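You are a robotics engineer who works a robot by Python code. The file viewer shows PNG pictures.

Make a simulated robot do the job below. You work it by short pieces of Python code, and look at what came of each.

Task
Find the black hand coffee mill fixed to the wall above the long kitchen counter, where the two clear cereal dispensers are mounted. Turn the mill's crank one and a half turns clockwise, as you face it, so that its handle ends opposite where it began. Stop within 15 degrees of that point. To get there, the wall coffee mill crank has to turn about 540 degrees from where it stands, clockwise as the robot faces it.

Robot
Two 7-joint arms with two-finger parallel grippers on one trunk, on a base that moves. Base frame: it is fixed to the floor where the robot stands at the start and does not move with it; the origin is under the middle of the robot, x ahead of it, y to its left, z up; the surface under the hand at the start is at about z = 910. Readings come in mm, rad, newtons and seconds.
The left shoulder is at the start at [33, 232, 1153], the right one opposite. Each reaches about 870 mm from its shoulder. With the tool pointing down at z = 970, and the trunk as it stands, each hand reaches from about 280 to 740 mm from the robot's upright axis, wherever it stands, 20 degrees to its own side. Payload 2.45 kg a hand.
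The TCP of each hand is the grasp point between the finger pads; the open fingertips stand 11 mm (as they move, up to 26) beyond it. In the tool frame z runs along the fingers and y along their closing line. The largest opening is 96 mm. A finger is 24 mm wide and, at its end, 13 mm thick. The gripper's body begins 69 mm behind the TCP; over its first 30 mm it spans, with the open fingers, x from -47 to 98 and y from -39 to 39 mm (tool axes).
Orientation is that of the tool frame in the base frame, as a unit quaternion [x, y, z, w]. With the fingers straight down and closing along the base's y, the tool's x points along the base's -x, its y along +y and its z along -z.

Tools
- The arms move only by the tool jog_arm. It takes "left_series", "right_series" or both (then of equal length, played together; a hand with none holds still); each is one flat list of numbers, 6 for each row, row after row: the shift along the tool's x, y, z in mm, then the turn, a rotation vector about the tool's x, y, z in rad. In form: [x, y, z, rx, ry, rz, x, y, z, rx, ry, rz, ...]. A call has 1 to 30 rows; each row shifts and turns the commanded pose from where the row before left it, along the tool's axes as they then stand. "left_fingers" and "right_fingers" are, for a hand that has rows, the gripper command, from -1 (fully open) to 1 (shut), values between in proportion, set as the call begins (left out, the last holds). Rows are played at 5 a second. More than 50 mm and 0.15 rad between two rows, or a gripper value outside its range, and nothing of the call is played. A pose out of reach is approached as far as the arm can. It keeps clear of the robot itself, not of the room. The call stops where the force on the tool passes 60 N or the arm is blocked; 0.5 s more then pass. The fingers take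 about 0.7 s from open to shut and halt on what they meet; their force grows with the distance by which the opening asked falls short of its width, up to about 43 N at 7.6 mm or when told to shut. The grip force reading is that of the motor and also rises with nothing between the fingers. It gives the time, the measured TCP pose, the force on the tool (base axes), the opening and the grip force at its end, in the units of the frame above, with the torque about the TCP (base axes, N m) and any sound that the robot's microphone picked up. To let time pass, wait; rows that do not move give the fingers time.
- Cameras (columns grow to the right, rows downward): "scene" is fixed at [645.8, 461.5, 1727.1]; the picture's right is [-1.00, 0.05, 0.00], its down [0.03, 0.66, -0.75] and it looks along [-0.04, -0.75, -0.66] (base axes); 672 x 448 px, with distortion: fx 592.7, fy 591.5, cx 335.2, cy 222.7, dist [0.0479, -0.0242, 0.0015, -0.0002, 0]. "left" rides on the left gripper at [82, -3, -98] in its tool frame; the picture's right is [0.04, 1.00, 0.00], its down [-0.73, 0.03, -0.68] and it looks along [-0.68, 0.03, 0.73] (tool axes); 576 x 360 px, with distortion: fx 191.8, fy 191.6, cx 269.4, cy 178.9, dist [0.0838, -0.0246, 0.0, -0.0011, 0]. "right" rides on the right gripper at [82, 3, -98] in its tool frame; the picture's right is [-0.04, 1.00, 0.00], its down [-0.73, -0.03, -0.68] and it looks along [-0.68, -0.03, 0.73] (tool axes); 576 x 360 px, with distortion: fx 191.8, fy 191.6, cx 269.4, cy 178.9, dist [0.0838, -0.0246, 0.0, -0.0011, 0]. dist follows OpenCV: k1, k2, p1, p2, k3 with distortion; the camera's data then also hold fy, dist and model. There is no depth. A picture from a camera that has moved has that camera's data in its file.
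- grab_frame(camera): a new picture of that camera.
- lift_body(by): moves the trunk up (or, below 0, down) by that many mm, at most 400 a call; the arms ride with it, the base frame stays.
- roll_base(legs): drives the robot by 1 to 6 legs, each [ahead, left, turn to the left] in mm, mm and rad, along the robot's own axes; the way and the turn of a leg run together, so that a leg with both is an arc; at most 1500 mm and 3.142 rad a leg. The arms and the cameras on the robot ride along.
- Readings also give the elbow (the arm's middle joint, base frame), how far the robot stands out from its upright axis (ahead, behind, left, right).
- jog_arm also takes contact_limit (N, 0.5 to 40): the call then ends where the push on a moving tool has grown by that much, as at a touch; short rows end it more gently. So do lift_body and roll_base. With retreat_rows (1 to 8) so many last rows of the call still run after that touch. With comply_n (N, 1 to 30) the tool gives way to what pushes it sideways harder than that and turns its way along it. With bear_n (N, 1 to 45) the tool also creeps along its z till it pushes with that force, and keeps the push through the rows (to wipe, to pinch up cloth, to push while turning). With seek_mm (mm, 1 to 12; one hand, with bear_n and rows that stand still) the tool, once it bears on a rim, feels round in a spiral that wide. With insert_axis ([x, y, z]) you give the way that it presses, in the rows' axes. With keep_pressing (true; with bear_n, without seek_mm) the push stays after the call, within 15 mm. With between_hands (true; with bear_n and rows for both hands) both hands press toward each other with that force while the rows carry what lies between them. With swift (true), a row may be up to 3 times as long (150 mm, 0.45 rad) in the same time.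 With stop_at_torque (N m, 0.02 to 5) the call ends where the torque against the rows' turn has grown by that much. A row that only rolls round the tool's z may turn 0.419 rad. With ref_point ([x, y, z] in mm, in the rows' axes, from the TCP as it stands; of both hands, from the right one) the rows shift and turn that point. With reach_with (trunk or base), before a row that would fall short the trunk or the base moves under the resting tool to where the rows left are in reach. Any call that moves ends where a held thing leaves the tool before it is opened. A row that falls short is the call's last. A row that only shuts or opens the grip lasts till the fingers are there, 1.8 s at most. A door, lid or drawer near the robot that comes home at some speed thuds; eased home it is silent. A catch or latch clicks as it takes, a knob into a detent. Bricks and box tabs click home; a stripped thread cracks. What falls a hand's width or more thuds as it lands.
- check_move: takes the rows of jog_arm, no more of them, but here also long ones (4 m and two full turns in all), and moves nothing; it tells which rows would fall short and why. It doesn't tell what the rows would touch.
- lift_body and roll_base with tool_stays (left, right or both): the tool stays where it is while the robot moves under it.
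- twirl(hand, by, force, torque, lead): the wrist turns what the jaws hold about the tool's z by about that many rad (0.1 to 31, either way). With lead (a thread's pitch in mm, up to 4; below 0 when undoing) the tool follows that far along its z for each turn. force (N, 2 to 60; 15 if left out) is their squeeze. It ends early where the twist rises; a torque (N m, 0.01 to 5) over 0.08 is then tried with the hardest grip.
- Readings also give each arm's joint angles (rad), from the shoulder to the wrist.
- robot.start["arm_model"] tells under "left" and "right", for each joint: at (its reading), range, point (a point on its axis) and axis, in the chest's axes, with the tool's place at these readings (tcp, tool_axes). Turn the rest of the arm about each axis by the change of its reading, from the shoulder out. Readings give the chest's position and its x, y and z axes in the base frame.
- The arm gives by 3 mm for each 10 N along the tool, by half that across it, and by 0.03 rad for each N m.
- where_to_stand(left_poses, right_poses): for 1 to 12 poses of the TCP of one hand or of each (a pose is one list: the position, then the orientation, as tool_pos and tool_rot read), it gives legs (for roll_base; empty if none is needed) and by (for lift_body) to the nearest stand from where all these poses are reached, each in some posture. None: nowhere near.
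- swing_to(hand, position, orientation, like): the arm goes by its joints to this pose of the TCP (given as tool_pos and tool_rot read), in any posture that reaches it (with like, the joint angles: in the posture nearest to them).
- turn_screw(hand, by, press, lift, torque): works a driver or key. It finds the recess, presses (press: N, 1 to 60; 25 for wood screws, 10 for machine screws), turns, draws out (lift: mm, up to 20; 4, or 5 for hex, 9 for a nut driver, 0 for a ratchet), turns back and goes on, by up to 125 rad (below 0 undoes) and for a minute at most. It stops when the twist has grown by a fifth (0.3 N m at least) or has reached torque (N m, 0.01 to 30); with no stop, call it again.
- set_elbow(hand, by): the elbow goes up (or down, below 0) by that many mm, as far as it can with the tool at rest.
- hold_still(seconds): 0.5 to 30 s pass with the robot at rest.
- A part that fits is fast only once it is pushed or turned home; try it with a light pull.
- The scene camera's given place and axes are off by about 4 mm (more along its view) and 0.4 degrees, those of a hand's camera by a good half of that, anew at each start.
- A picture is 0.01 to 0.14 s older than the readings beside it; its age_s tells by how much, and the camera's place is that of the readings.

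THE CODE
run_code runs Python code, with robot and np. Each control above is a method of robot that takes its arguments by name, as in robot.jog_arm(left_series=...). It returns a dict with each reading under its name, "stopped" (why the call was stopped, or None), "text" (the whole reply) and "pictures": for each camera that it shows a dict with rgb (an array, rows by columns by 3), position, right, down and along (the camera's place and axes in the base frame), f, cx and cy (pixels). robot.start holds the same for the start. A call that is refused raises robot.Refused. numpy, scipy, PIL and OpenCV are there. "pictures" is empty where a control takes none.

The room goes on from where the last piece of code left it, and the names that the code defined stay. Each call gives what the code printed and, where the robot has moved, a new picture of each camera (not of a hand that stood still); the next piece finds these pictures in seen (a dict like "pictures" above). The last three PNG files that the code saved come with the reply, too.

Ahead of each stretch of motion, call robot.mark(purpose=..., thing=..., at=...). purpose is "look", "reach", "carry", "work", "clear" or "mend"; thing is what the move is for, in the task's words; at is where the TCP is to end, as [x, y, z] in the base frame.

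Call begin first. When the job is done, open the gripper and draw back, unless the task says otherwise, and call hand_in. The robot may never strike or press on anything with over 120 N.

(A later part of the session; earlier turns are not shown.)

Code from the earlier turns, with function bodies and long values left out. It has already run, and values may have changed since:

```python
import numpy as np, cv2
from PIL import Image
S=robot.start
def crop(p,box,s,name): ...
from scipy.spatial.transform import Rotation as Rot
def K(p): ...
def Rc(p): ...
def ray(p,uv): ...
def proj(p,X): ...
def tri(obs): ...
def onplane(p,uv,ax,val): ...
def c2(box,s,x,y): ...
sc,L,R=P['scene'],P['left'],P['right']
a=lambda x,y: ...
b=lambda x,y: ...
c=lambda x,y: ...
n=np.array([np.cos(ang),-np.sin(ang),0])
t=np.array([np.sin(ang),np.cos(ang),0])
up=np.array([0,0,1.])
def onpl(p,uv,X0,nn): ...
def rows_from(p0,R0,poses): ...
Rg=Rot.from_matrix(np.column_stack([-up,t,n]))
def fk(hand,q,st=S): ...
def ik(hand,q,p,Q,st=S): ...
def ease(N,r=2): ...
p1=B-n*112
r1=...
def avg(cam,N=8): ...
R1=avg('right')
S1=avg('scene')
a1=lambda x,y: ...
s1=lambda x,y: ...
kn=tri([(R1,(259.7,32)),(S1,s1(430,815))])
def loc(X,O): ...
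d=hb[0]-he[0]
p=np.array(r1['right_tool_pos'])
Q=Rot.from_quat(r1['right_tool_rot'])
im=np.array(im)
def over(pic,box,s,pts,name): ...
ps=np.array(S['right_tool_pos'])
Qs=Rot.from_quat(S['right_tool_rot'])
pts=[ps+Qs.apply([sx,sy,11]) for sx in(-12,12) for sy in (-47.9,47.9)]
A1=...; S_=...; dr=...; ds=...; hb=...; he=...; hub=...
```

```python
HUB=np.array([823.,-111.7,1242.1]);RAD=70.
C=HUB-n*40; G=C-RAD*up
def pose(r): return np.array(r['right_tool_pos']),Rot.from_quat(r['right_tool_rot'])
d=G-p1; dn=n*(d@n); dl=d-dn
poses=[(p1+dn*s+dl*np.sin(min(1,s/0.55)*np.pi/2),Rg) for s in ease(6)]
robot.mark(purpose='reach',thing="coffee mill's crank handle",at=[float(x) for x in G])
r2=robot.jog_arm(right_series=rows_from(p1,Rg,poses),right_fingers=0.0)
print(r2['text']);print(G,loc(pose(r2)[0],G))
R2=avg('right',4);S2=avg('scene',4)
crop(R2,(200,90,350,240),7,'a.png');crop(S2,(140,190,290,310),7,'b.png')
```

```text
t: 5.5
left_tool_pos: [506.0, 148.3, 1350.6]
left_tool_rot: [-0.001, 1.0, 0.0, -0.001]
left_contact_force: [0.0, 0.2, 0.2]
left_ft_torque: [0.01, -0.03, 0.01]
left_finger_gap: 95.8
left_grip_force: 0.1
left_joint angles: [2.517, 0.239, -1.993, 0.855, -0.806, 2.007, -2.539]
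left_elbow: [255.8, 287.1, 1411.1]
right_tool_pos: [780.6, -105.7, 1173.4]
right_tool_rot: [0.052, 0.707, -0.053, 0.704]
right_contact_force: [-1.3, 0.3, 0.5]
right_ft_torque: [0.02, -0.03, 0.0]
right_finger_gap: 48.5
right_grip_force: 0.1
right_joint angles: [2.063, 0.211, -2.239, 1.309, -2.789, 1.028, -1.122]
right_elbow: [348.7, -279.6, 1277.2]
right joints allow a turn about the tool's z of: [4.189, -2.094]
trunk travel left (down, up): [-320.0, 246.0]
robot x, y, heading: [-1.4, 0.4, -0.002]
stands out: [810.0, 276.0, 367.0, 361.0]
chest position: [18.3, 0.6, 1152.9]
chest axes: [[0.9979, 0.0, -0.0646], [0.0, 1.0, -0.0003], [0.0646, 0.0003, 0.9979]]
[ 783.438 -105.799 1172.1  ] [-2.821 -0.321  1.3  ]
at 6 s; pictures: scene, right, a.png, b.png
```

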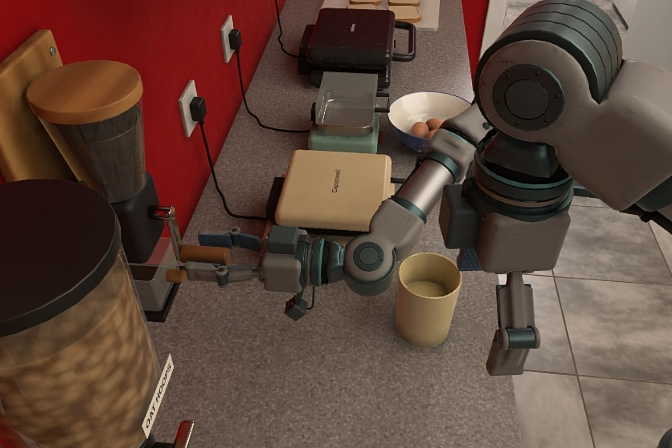

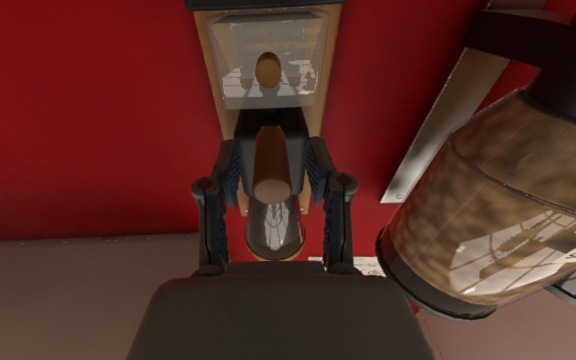

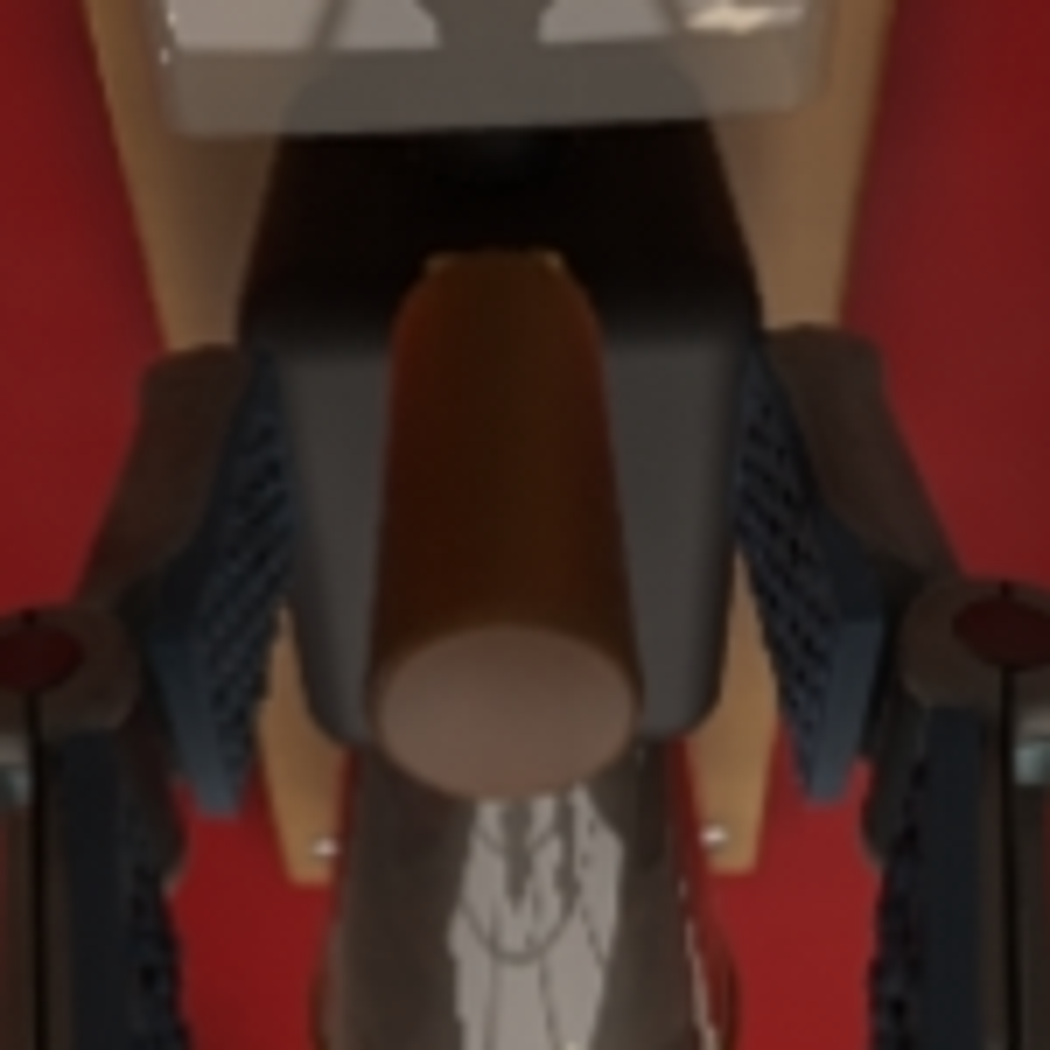

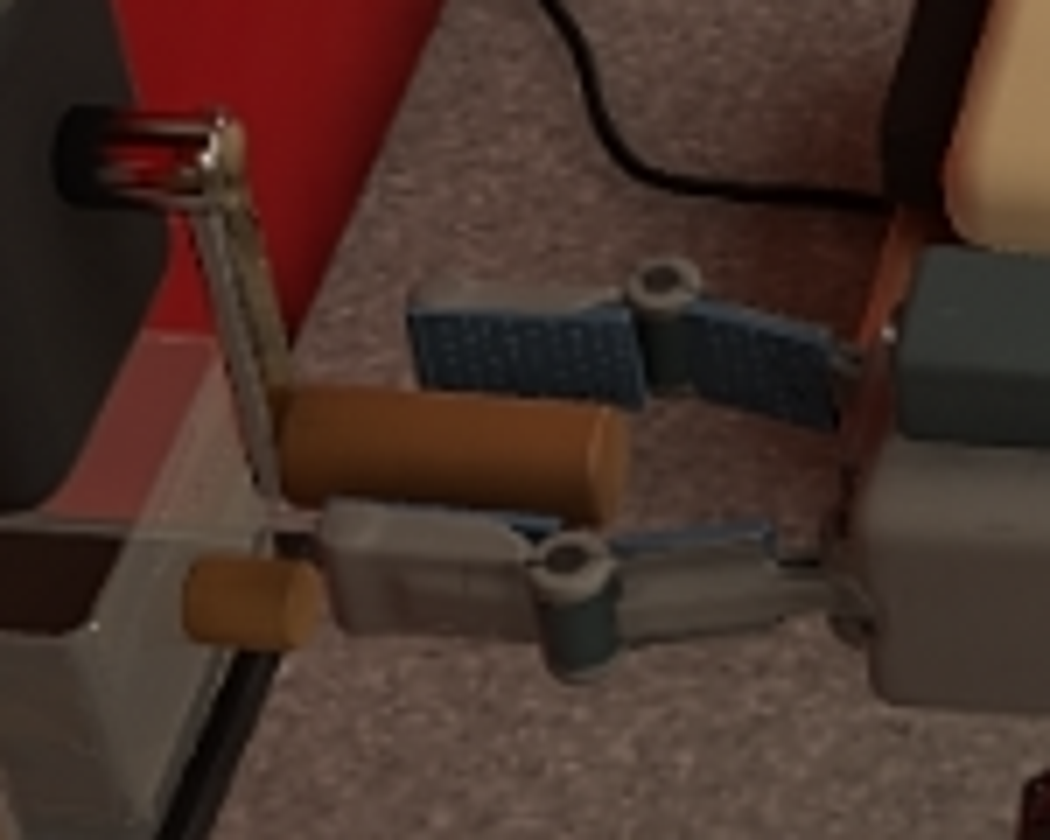

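```python
a2=lambda x,y:np.array(c2((200,90),7,x,y))+dr
print(tri([(R1,A1(463,562)),(S1,S_(866,615)),(R2,a2(507,708))]), tri([(R1,A1(463,562)),(R2,a2(507,708))]))
robot.mark(purpose='reach',thing="coffee mill's crank handle",at=[float(x) for x in G])
r3=robot.jog_arm(right_series=[0,0,0,0,0,0],right_fingers=0.64)
print(r3['text']);print(loc(pose(r3)[0],G))
```

```text
(array([ 763.8, -102.3, 1172.3]), [array([ 0. , -0.2]), array([-0.1,  0. ]), array([-0.2,  0.5])]) (array([ 764.7, -102.5, 1172.8]), [array([ 0.1, -0. ]), array([-0.2,  0. ])])
t: 6.6
left_tool_pos: [507.3, 148.1, 1351.4]
left_tool_rot: [-0.001, 1.0, 0.0, -0.001]
left_contact_force: [0.3, 0.6, 0.5]
left_mean force: [0.15, 0.35, -0.21]
left_ft_torque: [0.03, 0.0, -0.02]
left_finger_gap: 95.8
left_grip_force: 0.1
left_joint angles: [2.517, 0.239, -1.993, 0.855, -0.806, 2.007, -2.539]
left_elbow: [255.8, 287.1, 1411.1]
right_tool_pos: [780.8, -107.3, 1171.5]
right_tool_rot: [0.052, 0.704, -0.053, 0.706]
right_contact_force: [1.1, 0.1, 0.4]
right_mean force: [0.33, -0.28, -0.39]
right_ft_torque: [0.01, 0.05, -0.34]
right_finger_gap: 24.3
right_grip_force: 33.9
right_joint angles: [2.061, 0.211, -2.239, 1.309, -2.794, 1.031, -1.119]
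right_elbow: [348.7, -279.6, 1277.2]
right joints allow a turn about the tool's z of: [4.189, -2.094]
trunk travel left (down, up): [-320.0, 246.0]
robot x, y, heading: [-1.4, 0.4, -0.002]
stands out: [811.0, 276.0, 367.0, 362.0]
chest position: [18.8, 0.4, 1151.9]
chest axes: [[0.9979, 0.0, -0.0649], [0.0, 1.0, 0.0], [0.0649, 0.0, 0.9979]]
[-2.387 -1.874 -0.6  ]
at 7 s; pictures: scene, right
```

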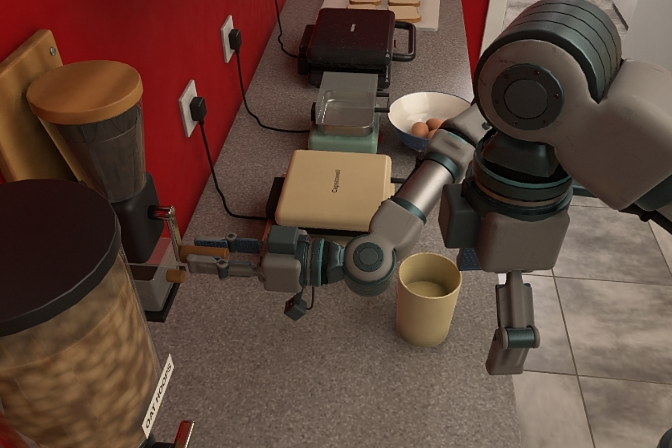

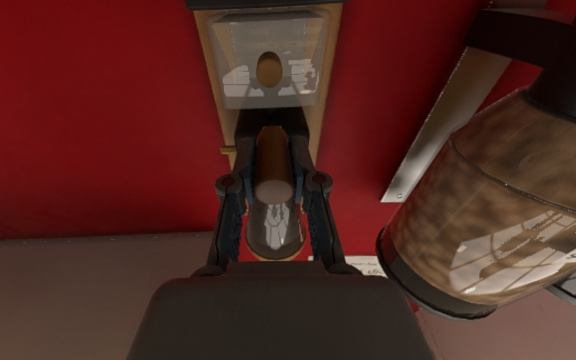

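```python
def circ(deg,C_=None,R_=None):
    th=np.radians(deg);return (C if C_ is None else C_)+(RAD if R_ is None else R_)*(np.sin(th)*t-np.cos(th)*up)
def report(r):
    p,Q=pose(r);l=loc(p,C);th=np.arctan2(l[1],-l[2]);F=np.array(r['right_contact_force']);T=np.array(r['right_ft_torque'])
    er=np.sin(th)*t-np.cos(th)*up;et=np.cos(th)*t+np.sin(th)*up
    print('stopped',r['stopped'],'angle',np.degrees(th)%360,'r',np.hypot(l[1],l[2]),'depth',l[0],'F rad,tan,ax',F@er,F@et,F@n,'T',loc(T,0),'rot err',(Rg.inv()*Q).as_rotvec(),'gap',r['right_finger_gap'])
poses=[(circ(90*s),Rg) for s in ease(8,1)]
robot.mark(purpose='work',thing="coffee mill's crank",at=[float(x) for x in circ(90)])
r4=robot.jog_arm(right_series=rows_from(G,Rg,poses))
print(r4['text']);report(r4)
crop(avg('right',3),(170,90,350,240),6,'a.png');crop(avg('scene',3),(120,160,290,310),6,'b.png')
```

```text
t: 8.6
left_tool_pos: [505.7, 145.6, 1352.0]
left_tool_rot: [-0.001, 1.0, 0.001, -0.001]
left_contact_force: [0.8, 0.6, -0.4]
left_ft_torque: [0.0, 0.0, 0.04]
left_finger_gap: 95.8
left_grip_force: 0.1
left_joint angles: [2.519, 0.239, -1.993, 0.855, -0.806, 2.009, -2.539]
left_elbow: [255.8, 287.1, 1411.1]
right_tool_pos: [792.7, -38.8, 1237.2]
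right_tool_rot: [0.059, 0.708, -0.051, 0.701]
right_contact_force: [-2.0, -4.5, -8.2]
right_ft_torque: [0.29, 0.2, -0.07]
right_finger_gap: 23.2
right_grip_force: 26.4
right_joint angles: [2.089, 0.03, -2.154, 1.054, -2.585, 0.981, -1.319]
right_elbow: [348.2, -216.4, 1289.7]
right joints allow a turn about the tool's z of: [4.538, -1.92]
trunk travel left (down, up): [-320.0, 246.0]
robot x, y, heading: [-1.4, 0.4, -0.002]
stands out: [822.0, 276.0, 365.0, 303.0]
chest position: [19.2, -1.8, 1152.9]
chest axes: [[0.9979, 0.0001, -0.0655], [0.0, 1.0, 0.0013], [0.0655, -0.0013, 0.9979]]
stopped None angle 85.856122599067 r 67.80949322741418 depth -0.7232443236202428 F rad,tan,ax -4.140867233276486 -8.521501762937268 -1.3142398033213523 T [ 0.257  0.241 -0.07 ] rot err [0.008 0.011 0.011] gap 23.2
at 9 s; pictures: scene, right, a.png, b.png
```

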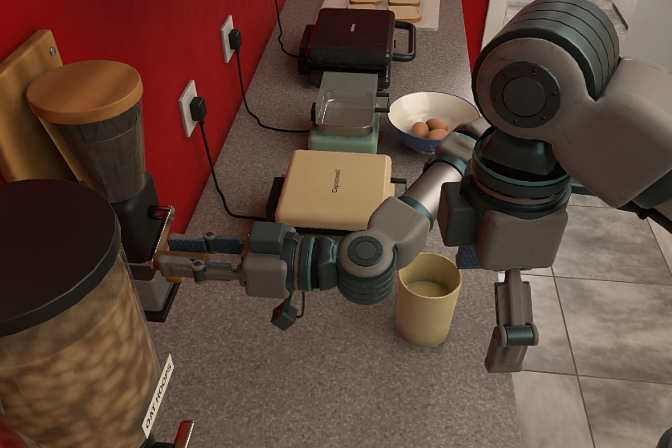

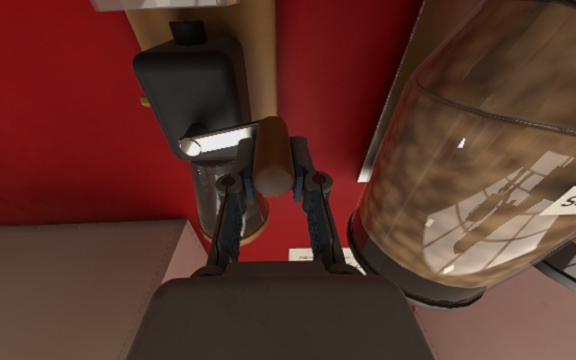

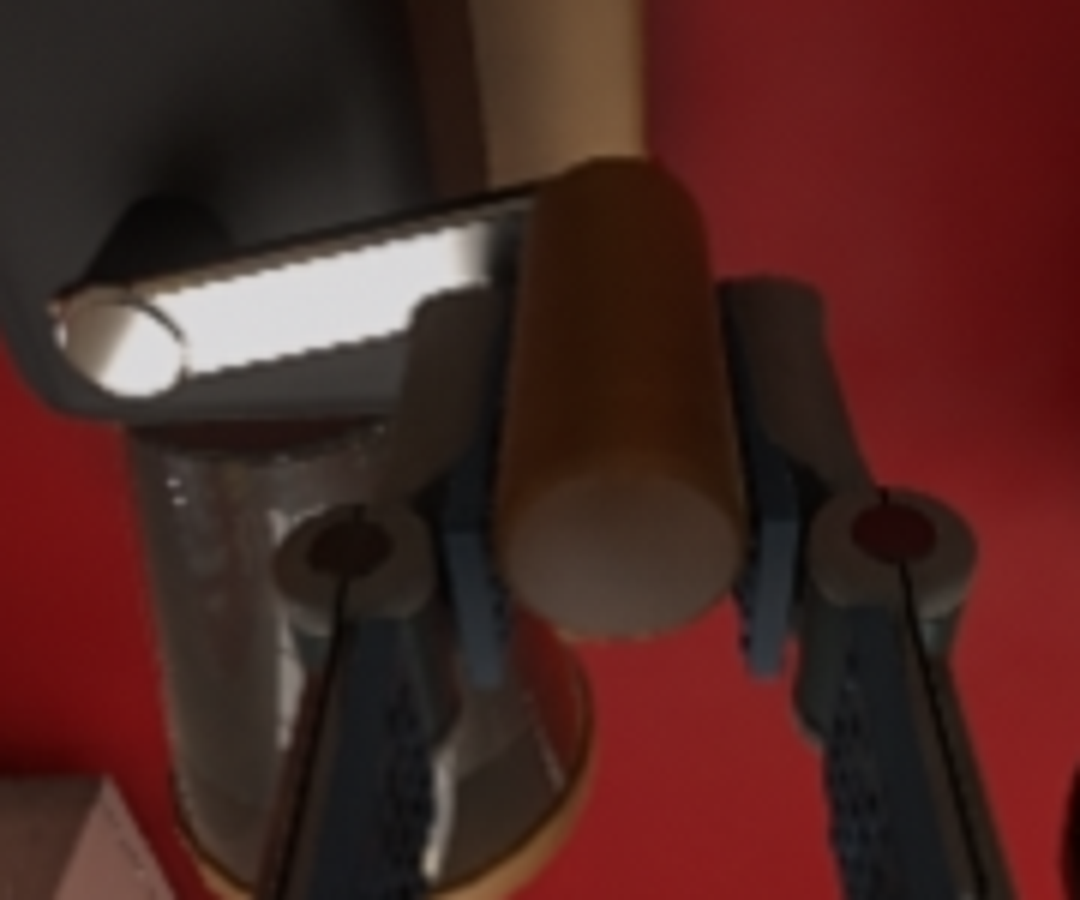

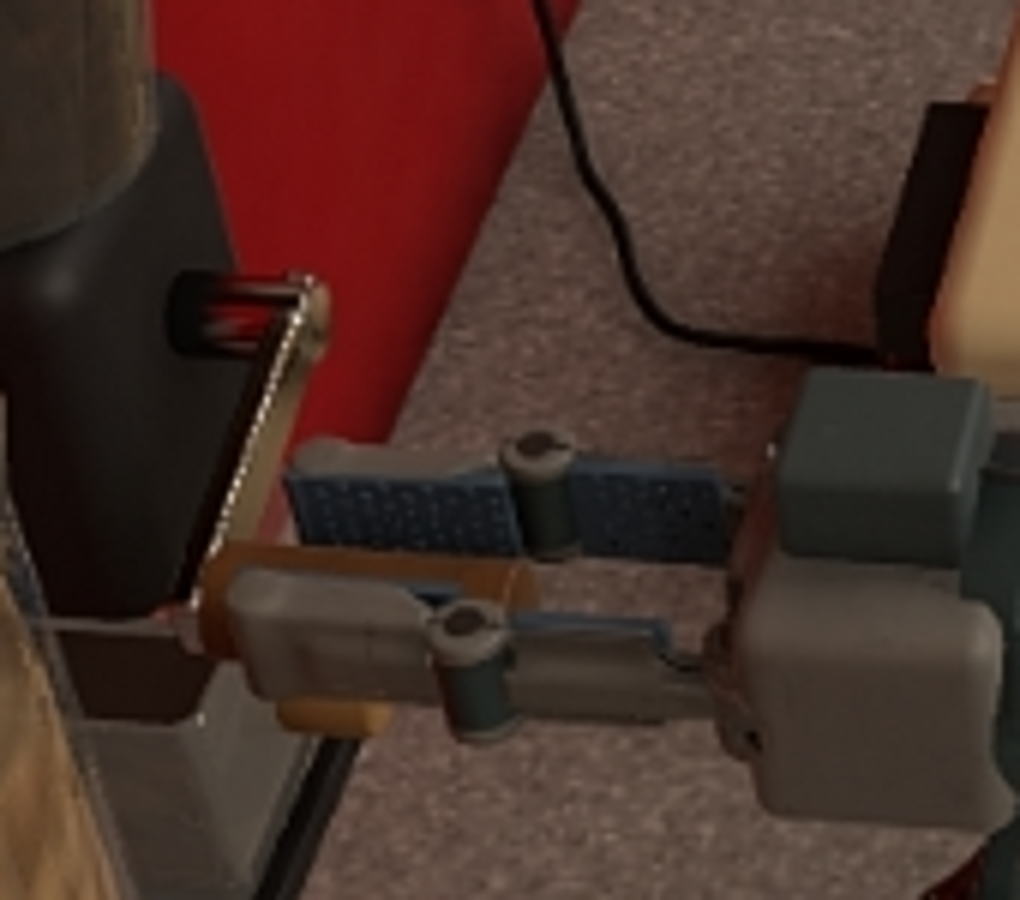

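```python
R4=avg('right',6);S4=avg('scene',6)
a4=lambda x,y:np.array(c2((170,90),6,x,y))+dr
E=onpl(R4,a4(622,556),HUB-n*60,n);Hh=onpl(R4,a4(126,348),HUB,n)
p,Q=pose(r4)
l=loc(E,HUB);print('handle',l,np.hypot(l[1],l[2]),np.degrees(np.arctan2(l[1],-l[2])),'in tool',Q.inv().apply(E-p),'hub',loc(Hh,HUB))
print(tri([(R1,A1(515,882)),(S1,S_(325,182)),(R4,a4(126,348))]))
def gam(pic,g=0.55):
    q=dict(pic);q['rgb']=(255*(pic['rgb']/255.)**g).astype(np.uint8);return q
crop(gam(R4),(230,110,320,210),10,'a.png');crop(gam(R2),(230,110,320,210),10,'b.png')
print(robot.check_move(right_series=[0,0,0,0,0,0])['text'])
```

```text
handle [-60.     69.923 -11.526] 70.8670457986096 80.63979431281524 in tool [  6.855   2.071 -19.221] hub [0.    0.041 0.739]
(array([ 823.2, -111.6, 1242.4]), [array([-0. ,  0.4]), array([ 0., -0.]), array([-0. , -0.5])])
every row is in reach
at 9 s; pictures: scene, a.png, b.png
```

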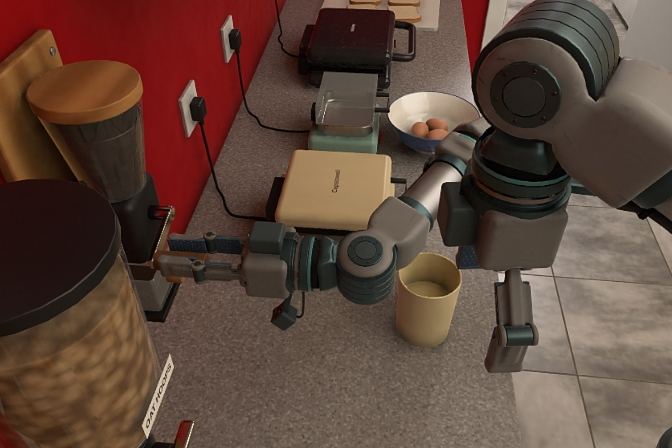

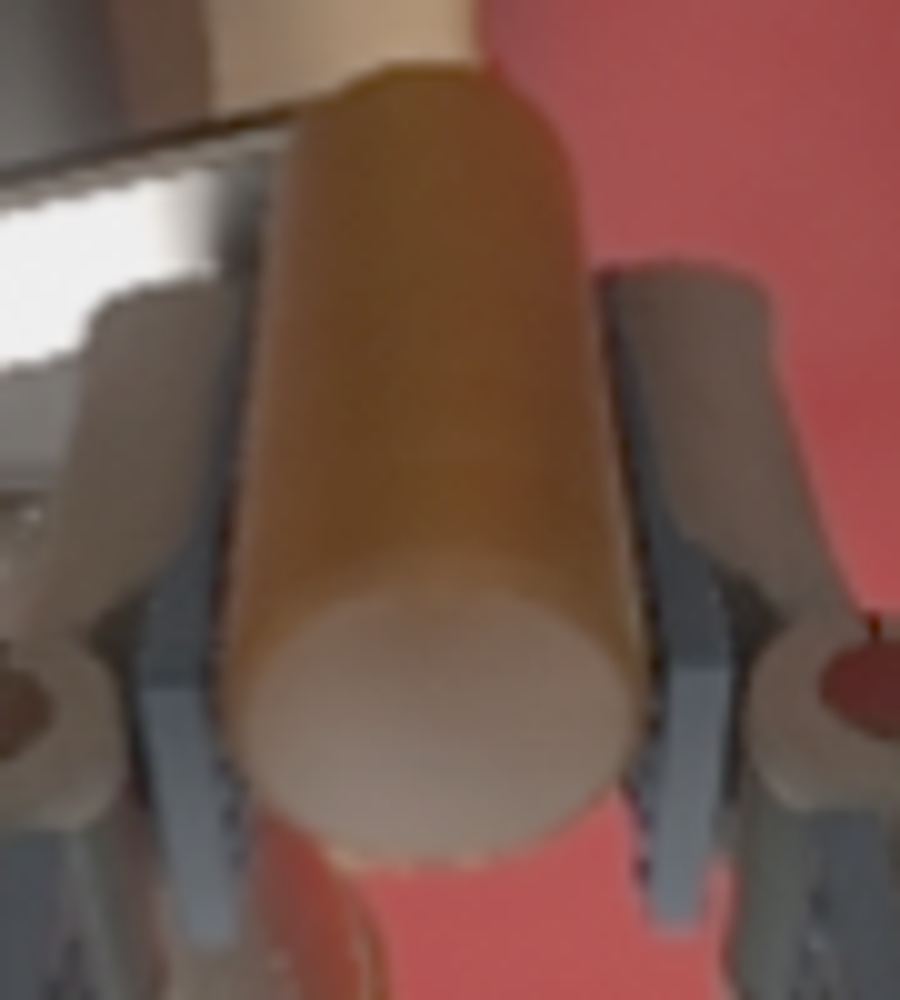

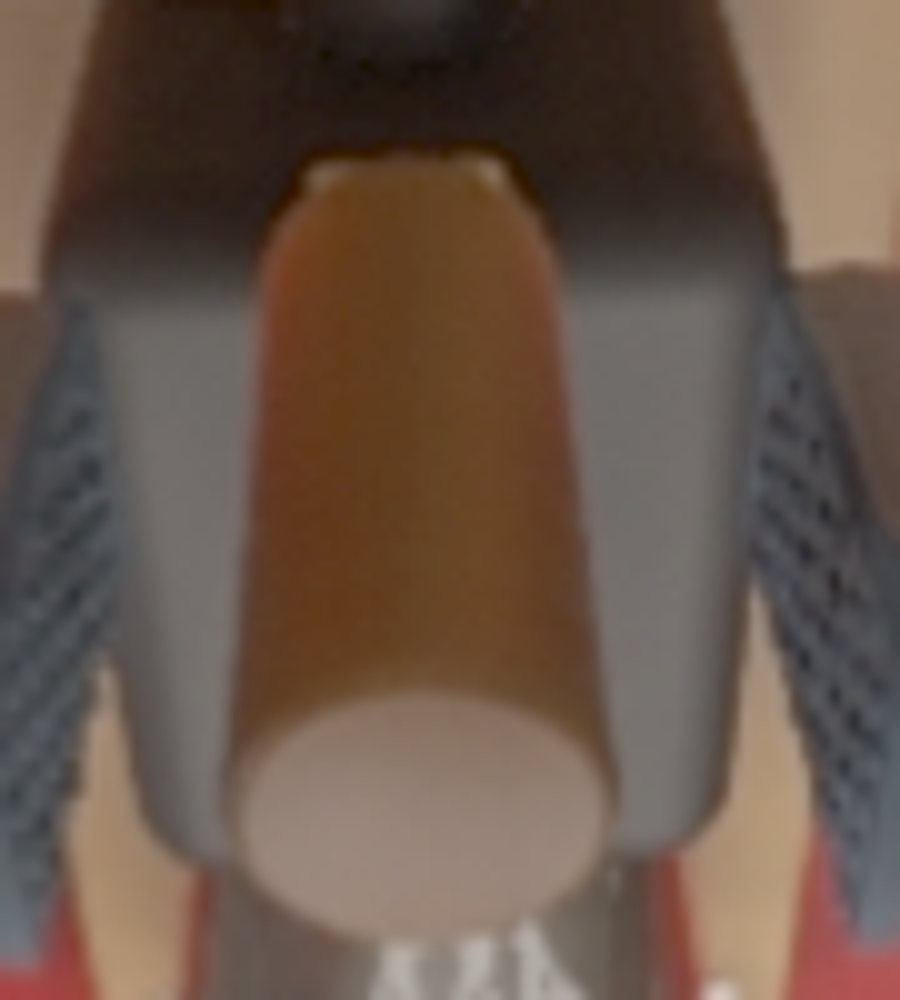

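```python
lab=tri([(R1,(530,176)),(sc,(158,400)),(L,(262,240)),(R,(544,240))]);print('label',lab,loc(lab[0],HUB))
kb=tri([(L,(247,194)),(R,(472,191))]);print('dispenser knob near end',kb,loc(kb[0],HUB),proj(sc,kb[0]))
def rollQ(deg): return Rg*Rot.from_rotvec([0,0,np.radians(deg)])
ss=ease(28,1)
poses1=[(circ(90+210*s),rollQ(210*s+3*min(1,(i+1)/6))) for i,s in enumerate(ss)]
rows1=rows_from(circ(90),Rg,poses1);print(np.abs(np.reshape(rows1,(-1,6))).max(0))
print(robot.check_move(right_series=rows1)['text'])
q=np.array(r4['right_joint angles'])
for pp,QQ in poses1: q,e=ik('right',q,pp,QQ,r4)
print(q,e)
```

```text
label (array([ 794. ,  144.7, 1240.8]), [array([-0.7, -2.8]), array([ 1.2, -1.9]), array([0.3, 0.7]), array([ 1.4, -0.6])]) [-66.509 249.316  -1.3  ]
dispenser knob near end (array([ 787.5,  102.2, 1121.2]), [array([-0.1,  1.5]), array([-0.3, -1.8])]) [ -66.668  206.322 -120.9  ] [[192.669 424.499]]
[9.494 0.561 0.    0.    0.    0.144]
every row is in reach
[ 2.033  0.412 -2.065  1.383 -2.862  0.994  2.421] 6.525308400948986e-08
at 9 s; pictures: scene
```

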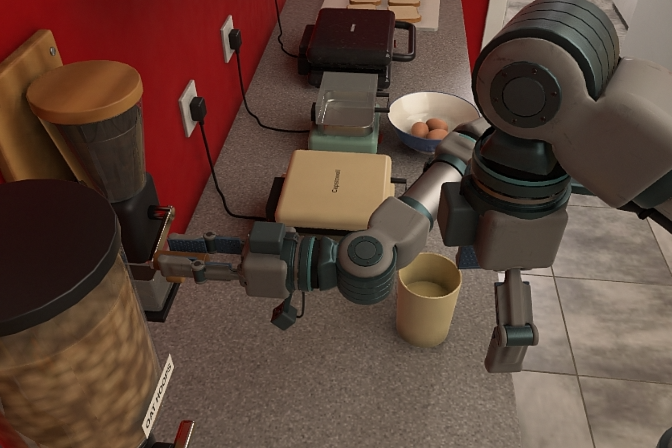

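```python
robot.mark(purpose='work',thing="coffee mill's crank",at=[float(x) for x in circ(300)])
r5=robot.jog_arm(right_series=rows1,right_fingers=1.0)
print(r5['text']);report(r5)
R5=avg('right',4);S5=avg('scene',4)
crop(gam(R5,.7),(170,90,350,240),6,'a.png');crop(S5,(120,120,290,270),6,'b.png')
```

```text
t: 14.7
left_tool_pos: [506.0, 146.3, 1351.3]
left_tool_rot: [-0.001, 1.0, 0.001, -0.001]
left_contact_force: [-0.1, 0.0, 0.6]
left_ft_torque: [-0.02, -0.01, 0.01]
left_finger_gap: 95.8
left_grip_force: 0.0
left_joint angles: [2.517, 0.237, -1.993, 0.85, -0.806, 2.009, -2.541]
left_elbow: [257.6, 287.5, 1406.3]
right_tool_pos: [772.5, -166.9, 1211.5]
right_tool_rot: [0.659, -0.25, 0.693, -0.153]
right_contact_force: [1.6, -2.5, 1.6]
right_ft_torque: [-0.07, -0.12, 0.05]
right_finger_gap: 23.2
right_grip_force: 41.2
right_joint angles: [2.046, 0.429, -2.053, 1.41, -2.866, 1.009, 2.416]
right_elbow: [332.9, -349.6, 1269.0]
right joints allow a turn about the tool's z of: [0.524, -5.76]
trunk travel left (down, up): [-320.0, 246.0]
robot x, y, heading: [-1.4, 0.4, -0.002]
stands out: [803.0, 276.0, 365.0, 433.0]
chest position: [18.8, -0.9, 1151.8]
chest axes: [[0.9979, 0.0, -0.065], [0.0, 1.0, 0.0009], [0.065, -0.0009, 0.9979]]
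stopped None angle 296.2516495033068 r 69.18154228394624 depth -1.8038778968477245 F rad,tan,ax 1.2982138030359271 -2.424256609979201 1.951312586588614 T [-0.052 -0.129  0.05 ] rot err [ 0.008 -0.006 -2.562] gap 23.2
at 15 s; pictures: scene, right, a.png, b.png
```

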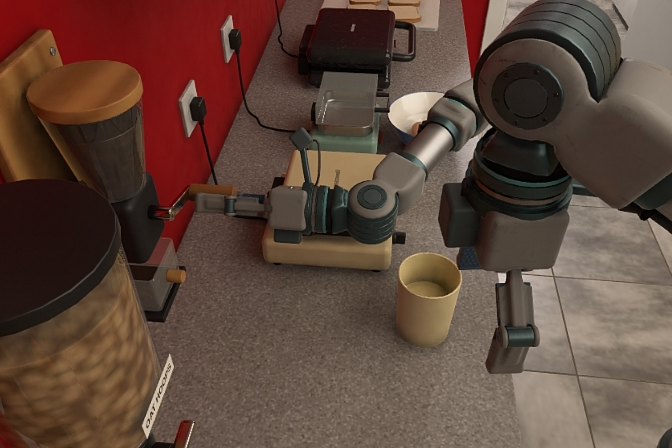

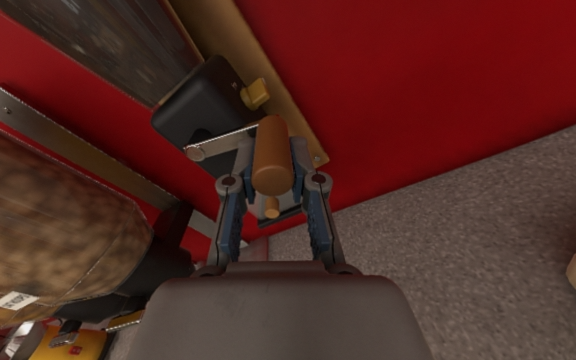

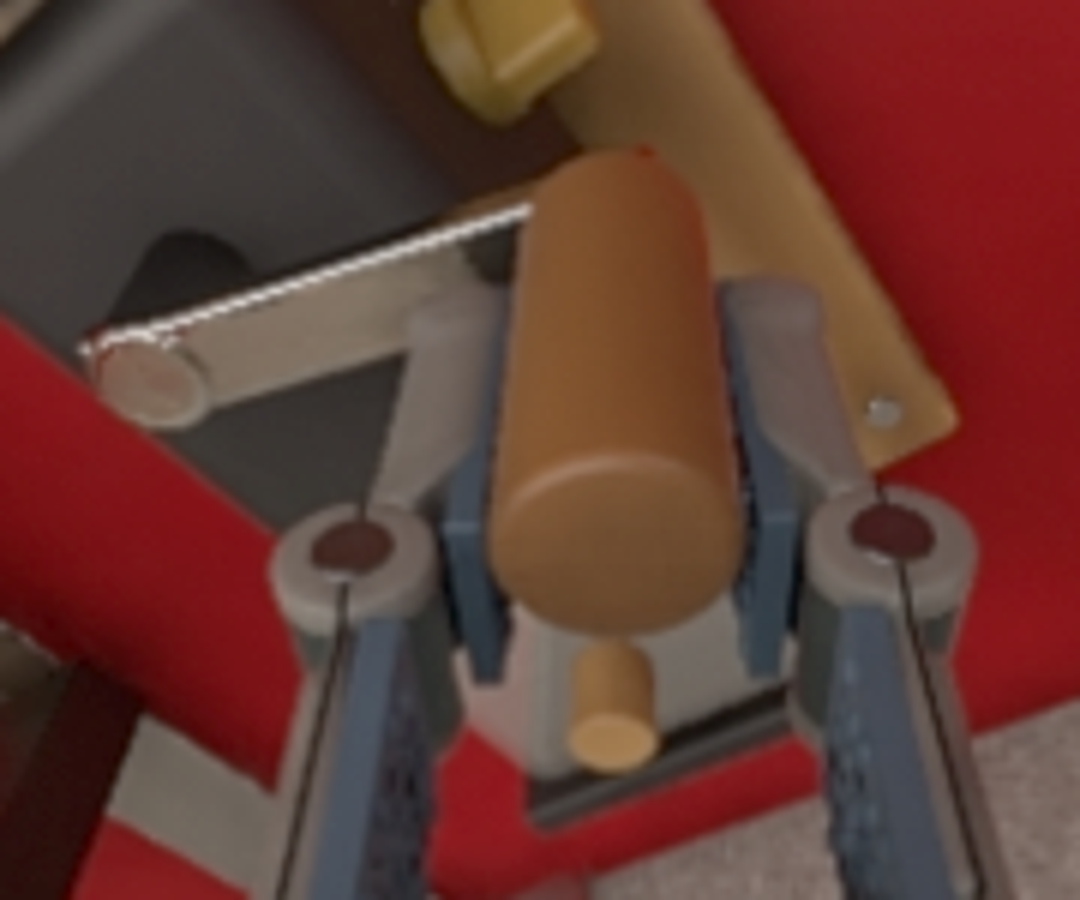

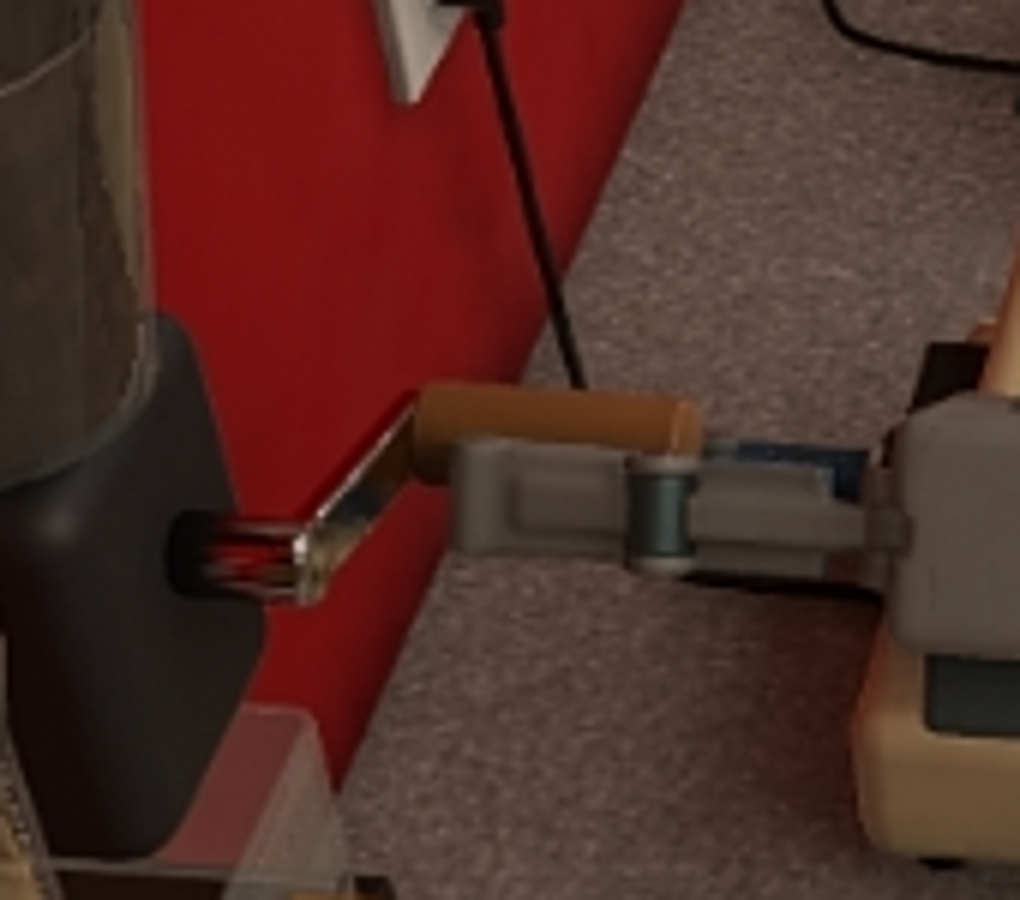

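```python
g=robot.grab_frame(camera='right');print(g['text'])
R5=g['pictures']['right']
# tool pose from the camera's data
camT=Qs.inv().apply(R['position']-ps);camR=Qs.inv()*Rot.from_matrix(Rc(R).T)
def toolpose(pic):
    Q=Rot.from_matrix(Rc(pic).T)*camR.inv();return pic['position']-Q.apply(camT),Q
for nm,pic,r,cmd in (('1',R1,r1,p1),('2',R2,r2,G),('4',R4,r4,circ(90)),('5',R5,r5,circ(300))):
    print(nm,loc(toolpose(pic)[0],cmd),loc(pose(r)[0],cmd))
E=onpl(R5,a4(616,545),HUB-n*60,n);Hh=onpl(R5,a4(152,383),HUB,n)
p,Q=toolpose(R5)
l=loc(E,HUB);print('handle',l,np.hypot(l[1],l[2]),np.degrees(np.arctan2(l[1],-l[2]))%360,'in tool',Q.inv().apply(E-p),'hub',loc(Hh,HUB))
s5=lambda x,y:np.array(c2((120,120),6,x,y))+ds
E5=tri([(R5,a4(616,545)),(S5,s5(684,447))]);l=loc(E5[0],HUB);print(E5,l,np.hypot(l[1],l[2]),np.degrees(np.arctan2(l[1],-l[2]))%360,Q.inv().apply(E5[0]-p))
```

```text
taken
1 [-0.048  3.52   1.666] [-0.502  1.695 -0.392]
2 [-1.704  1.51   0.396] [-2.821 -0.321  1.3  ]
4 [-0.936 -0.447 -3.46 ] [-0.723 -2.368 -4.9  ]
5 [-0.86  -4.208  3.013] [-1.804 -1.424  4.4  ]
handle [-60.    -69.942 -23.69 ] 73.84511941408026 288.71203127299304 in tool [  9.796  -0.422 -19.109] hub [-0.    -2.287 -4.155]
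(array([ 753.6, -172.7, 1219.5]), [array([-0.3, -2.1]), array([0.6, 0.7])]) [-59.641 -70.571 -22.6  ] 74.1014323260544 287.7574032792926 [ 11.052  -0.493 -18.746]
at 15 s; pictures: none, as the robot has not moved
```

```python
tot=np.radians(245)
rows=[0,0,0,0,0,0, 0,0,0,0,0,0, 5.5,0,0,0,0,0, 5.5,0,0,0,0,-0.12]
w=np.r_[0.7,np.ones(9),0.5];w=w/w.sum()*(tot-0.12);print(w)
for x in w: rows+=[0,0,0,0,0,-float(x)]
ck=robot.check_move(right_series=rows);print(ck['text'])
if 'every row' in ck['text']:
    robot.mark(purpose='reach',thing="coffee mill's crank handle",at=[float(x) for x in circ(288)])
    r6=robot.jog_arm(right_series=rows,right_fingers=0.03)
    print(r6['text']);report(r6)
    R6=avg('right',4);S6=avg('scene',4)
    crop(gam(R6,.7),(200,90,350,240),7,'a.png');crop(S6,(120,120,290,270),6,'b.png')
```

```text
[0.285 0.407 0.407 0.407 0.407 0.407 0.407 0.407 0.407 0.407 0.204]
every row is in reach
t: 19.2
left_tool_pos: [504.7, 147.9, 1351.3]
left_tool_rot: [-0.001, 1.0, 0.0, -0.001]
left_contact_force: [0.0, 0.0, 0.1]
left_ft_torque: [0.0, 0.01, -0.04]
left_finger_gap: 95.8
left_grip_force: 0.0
left_joint angles: [2.517, 0.237, -1.993, 0.85, -0.806, 2.009, -2.541]
left_elbow: [258.6, 286.7, 1407.0]
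right_tool_pos: [771.4, -171.0, 1217.7]
right_tool_rot: [-0.143, 0.693, -0.247, 0.662]
right_contact_force: [0.2, 0.2, 0.6]
right_ft_torque: [0.02, 0.03, 0.01]
right_finger_gap: 47.0
right_grip_force: 0.1
right_joint angles: [2.208, 0.342, -2.316, 1.415, -2.759, 0.944, -1.679]
right_elbow: [320.3, -323.4, 1315.2]
right joints allow a turn about the tool's z of: [4.887, -1.396]
trunk travel left (down, up): [-320.0, 246.0]
robot x, y, heading: [-1.4, 0.4, -0.002]
stands out: [801.0, 276.0, 366.0, 408.0]
chest position: [19.0, -0.9, 1152.3]
chest axes: [[0.9979, 0.0, -0.0649], [0.0, 1.0, 0.0001], [0.0649, -0.0001, 0.9979]]
stopped None angle 290.2150402333646 r 70.6131828542722 depth -2.2869768036107643 F rad,tan,ax -0.42064169621493874 -0.4844932003272643 0.1683059780342472 T [0.015 0.033 0.01 ] rot err [ 0.005  0.003 -0.561] gap 47.0
at 19 s; pictures: scene, right, a.png, b.png
```

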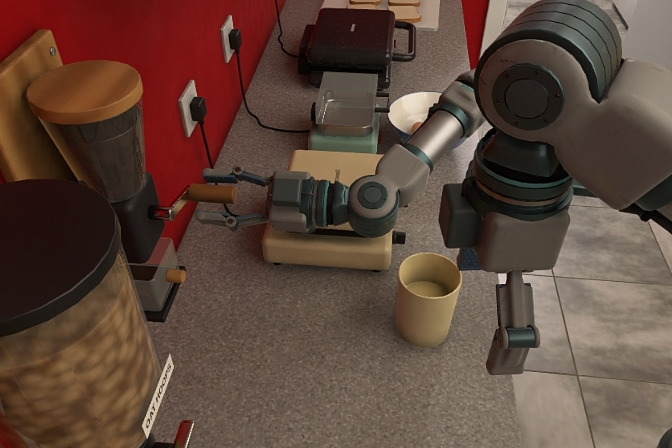

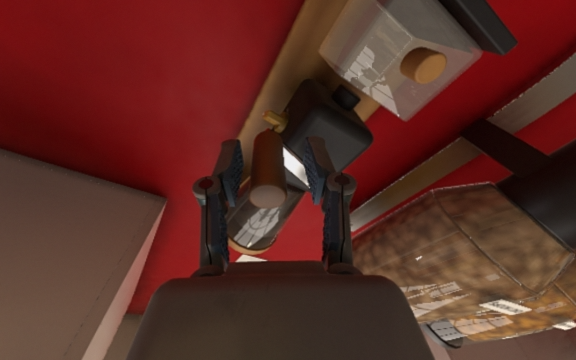

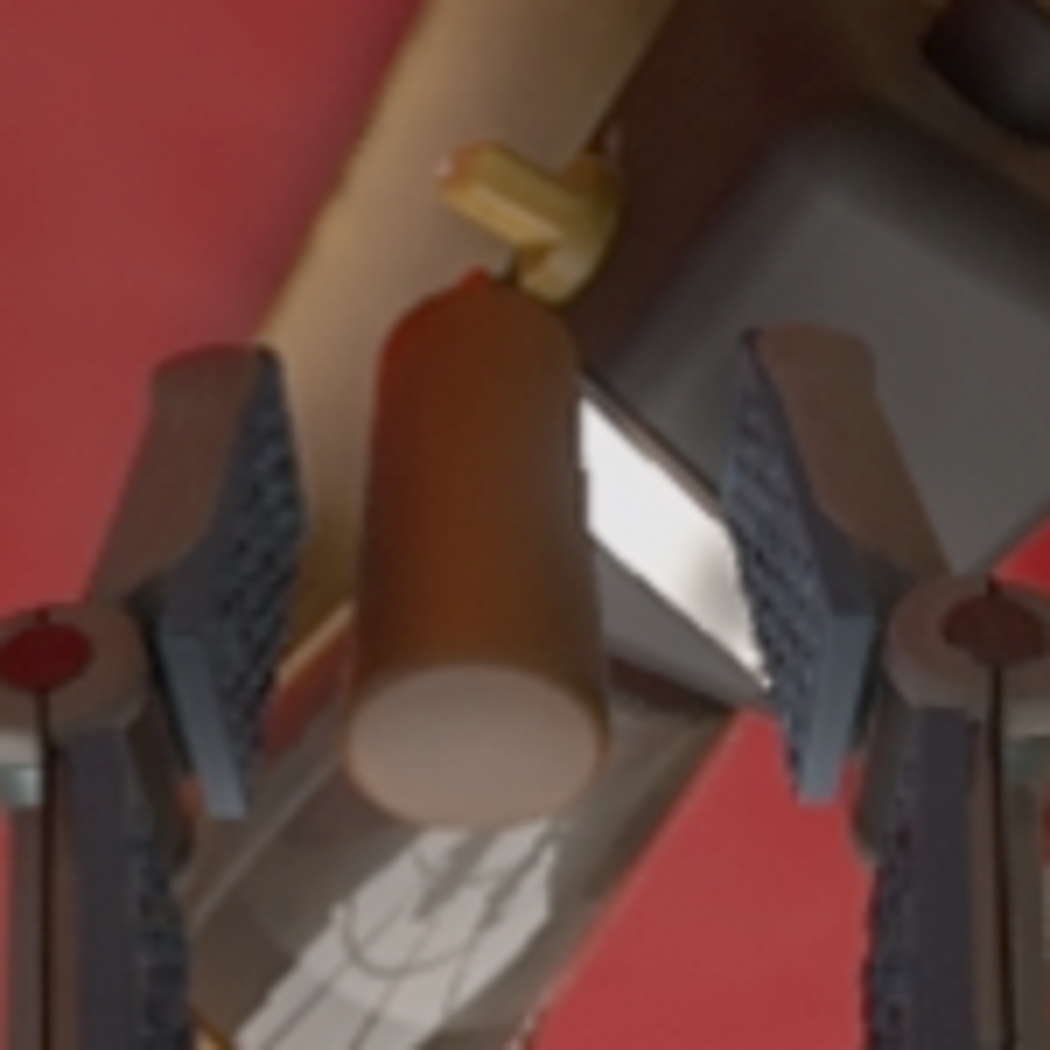

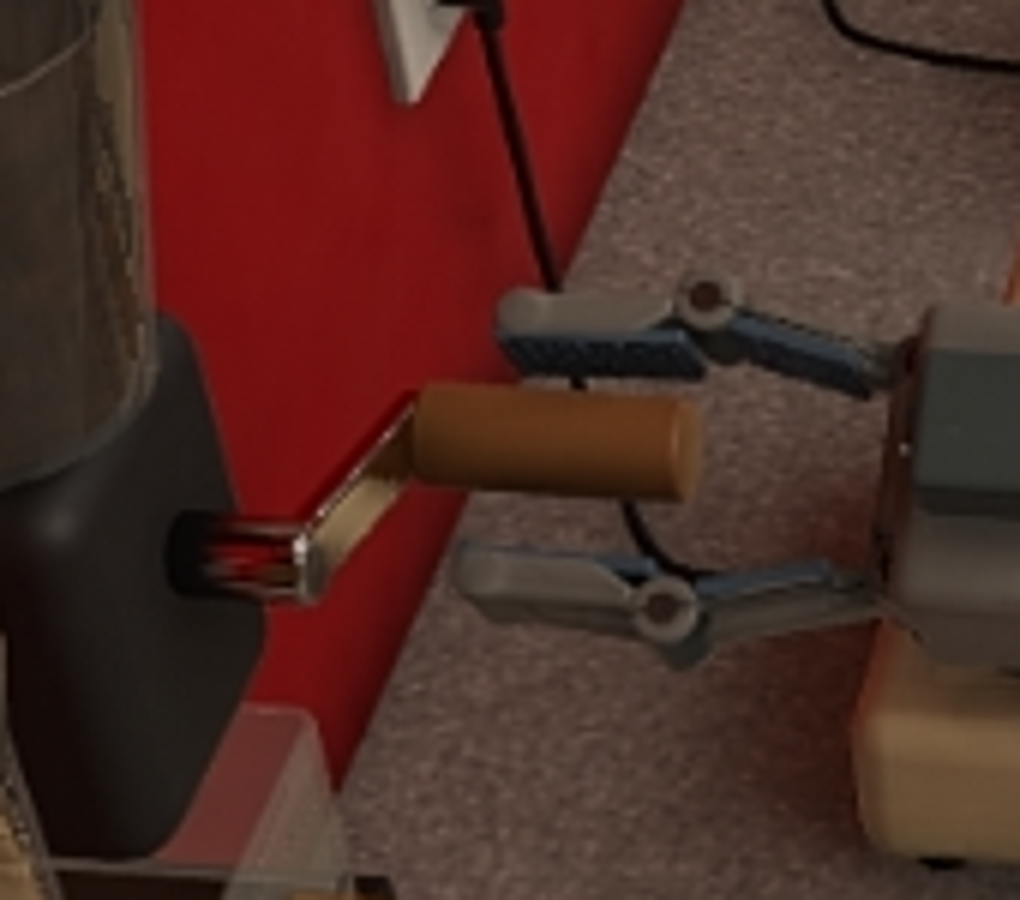

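```python
E=onpl(R6,a2(476,746),HUB-n*60,n);p,Q=toolpose(R6);print('in tool',Q.inv().apply(E-p))
cmd=circ(300)+rollQ(213).apply([11,0,0]);Qc=rollQ(-32)
tgt=circ(286.7,R_=70.3)
rows=rows_from(cmd,Qc,[(tgt,Qc)]*4);print(rows[:6])
robot.mark(purpose='reach',thing="coffee mill's crank handle",at=[float(x) for x in tgt])
r7=robot.jog_arm(right_series=rows,right_fingers=1.0)
report(r7);print(r7['right_grip_force'],r7.get('right_mean force'))
R7=avg('right',4);crop(gam(R7,.7),(200,90,350,240),7,'a.png')
D=255.5
poses2=[(circ(286.7+D*s),rollQ(-32+(D+1)*s)) for s in np.arange(1,31)/30]
rows2=rows_from(tgt,Qc,poses2);print(np.abs(np.reshape(rows2,(-1,6))).max(0))
print(robot.check_move(right_series=rows2)['text'])
```

```text
in tool [ -3.923  -3.698 -18.295]
[-4.343662035680363, -3.5657222052383717, -9.023193699842723e-14, 0.0, 0.0, 0.0]
stopped None angle 285.7101950505688 r 68.69254514869722 depth -0.6897313949624037 F rad,tan,ax 0.7077560158399893 -0.09519652958035137 0.004363805467945125 T [ 0.055 -0.164 -0.2  ] rot err [-0.004 -0.002 -0.554] gap 23.7
42.8 [0.19, -0.48, -0.01]
[6.401 8.496 0.    0.    0.    0.149]
every row is in reach
at 21 s; pictures: scene, right, a.png
```

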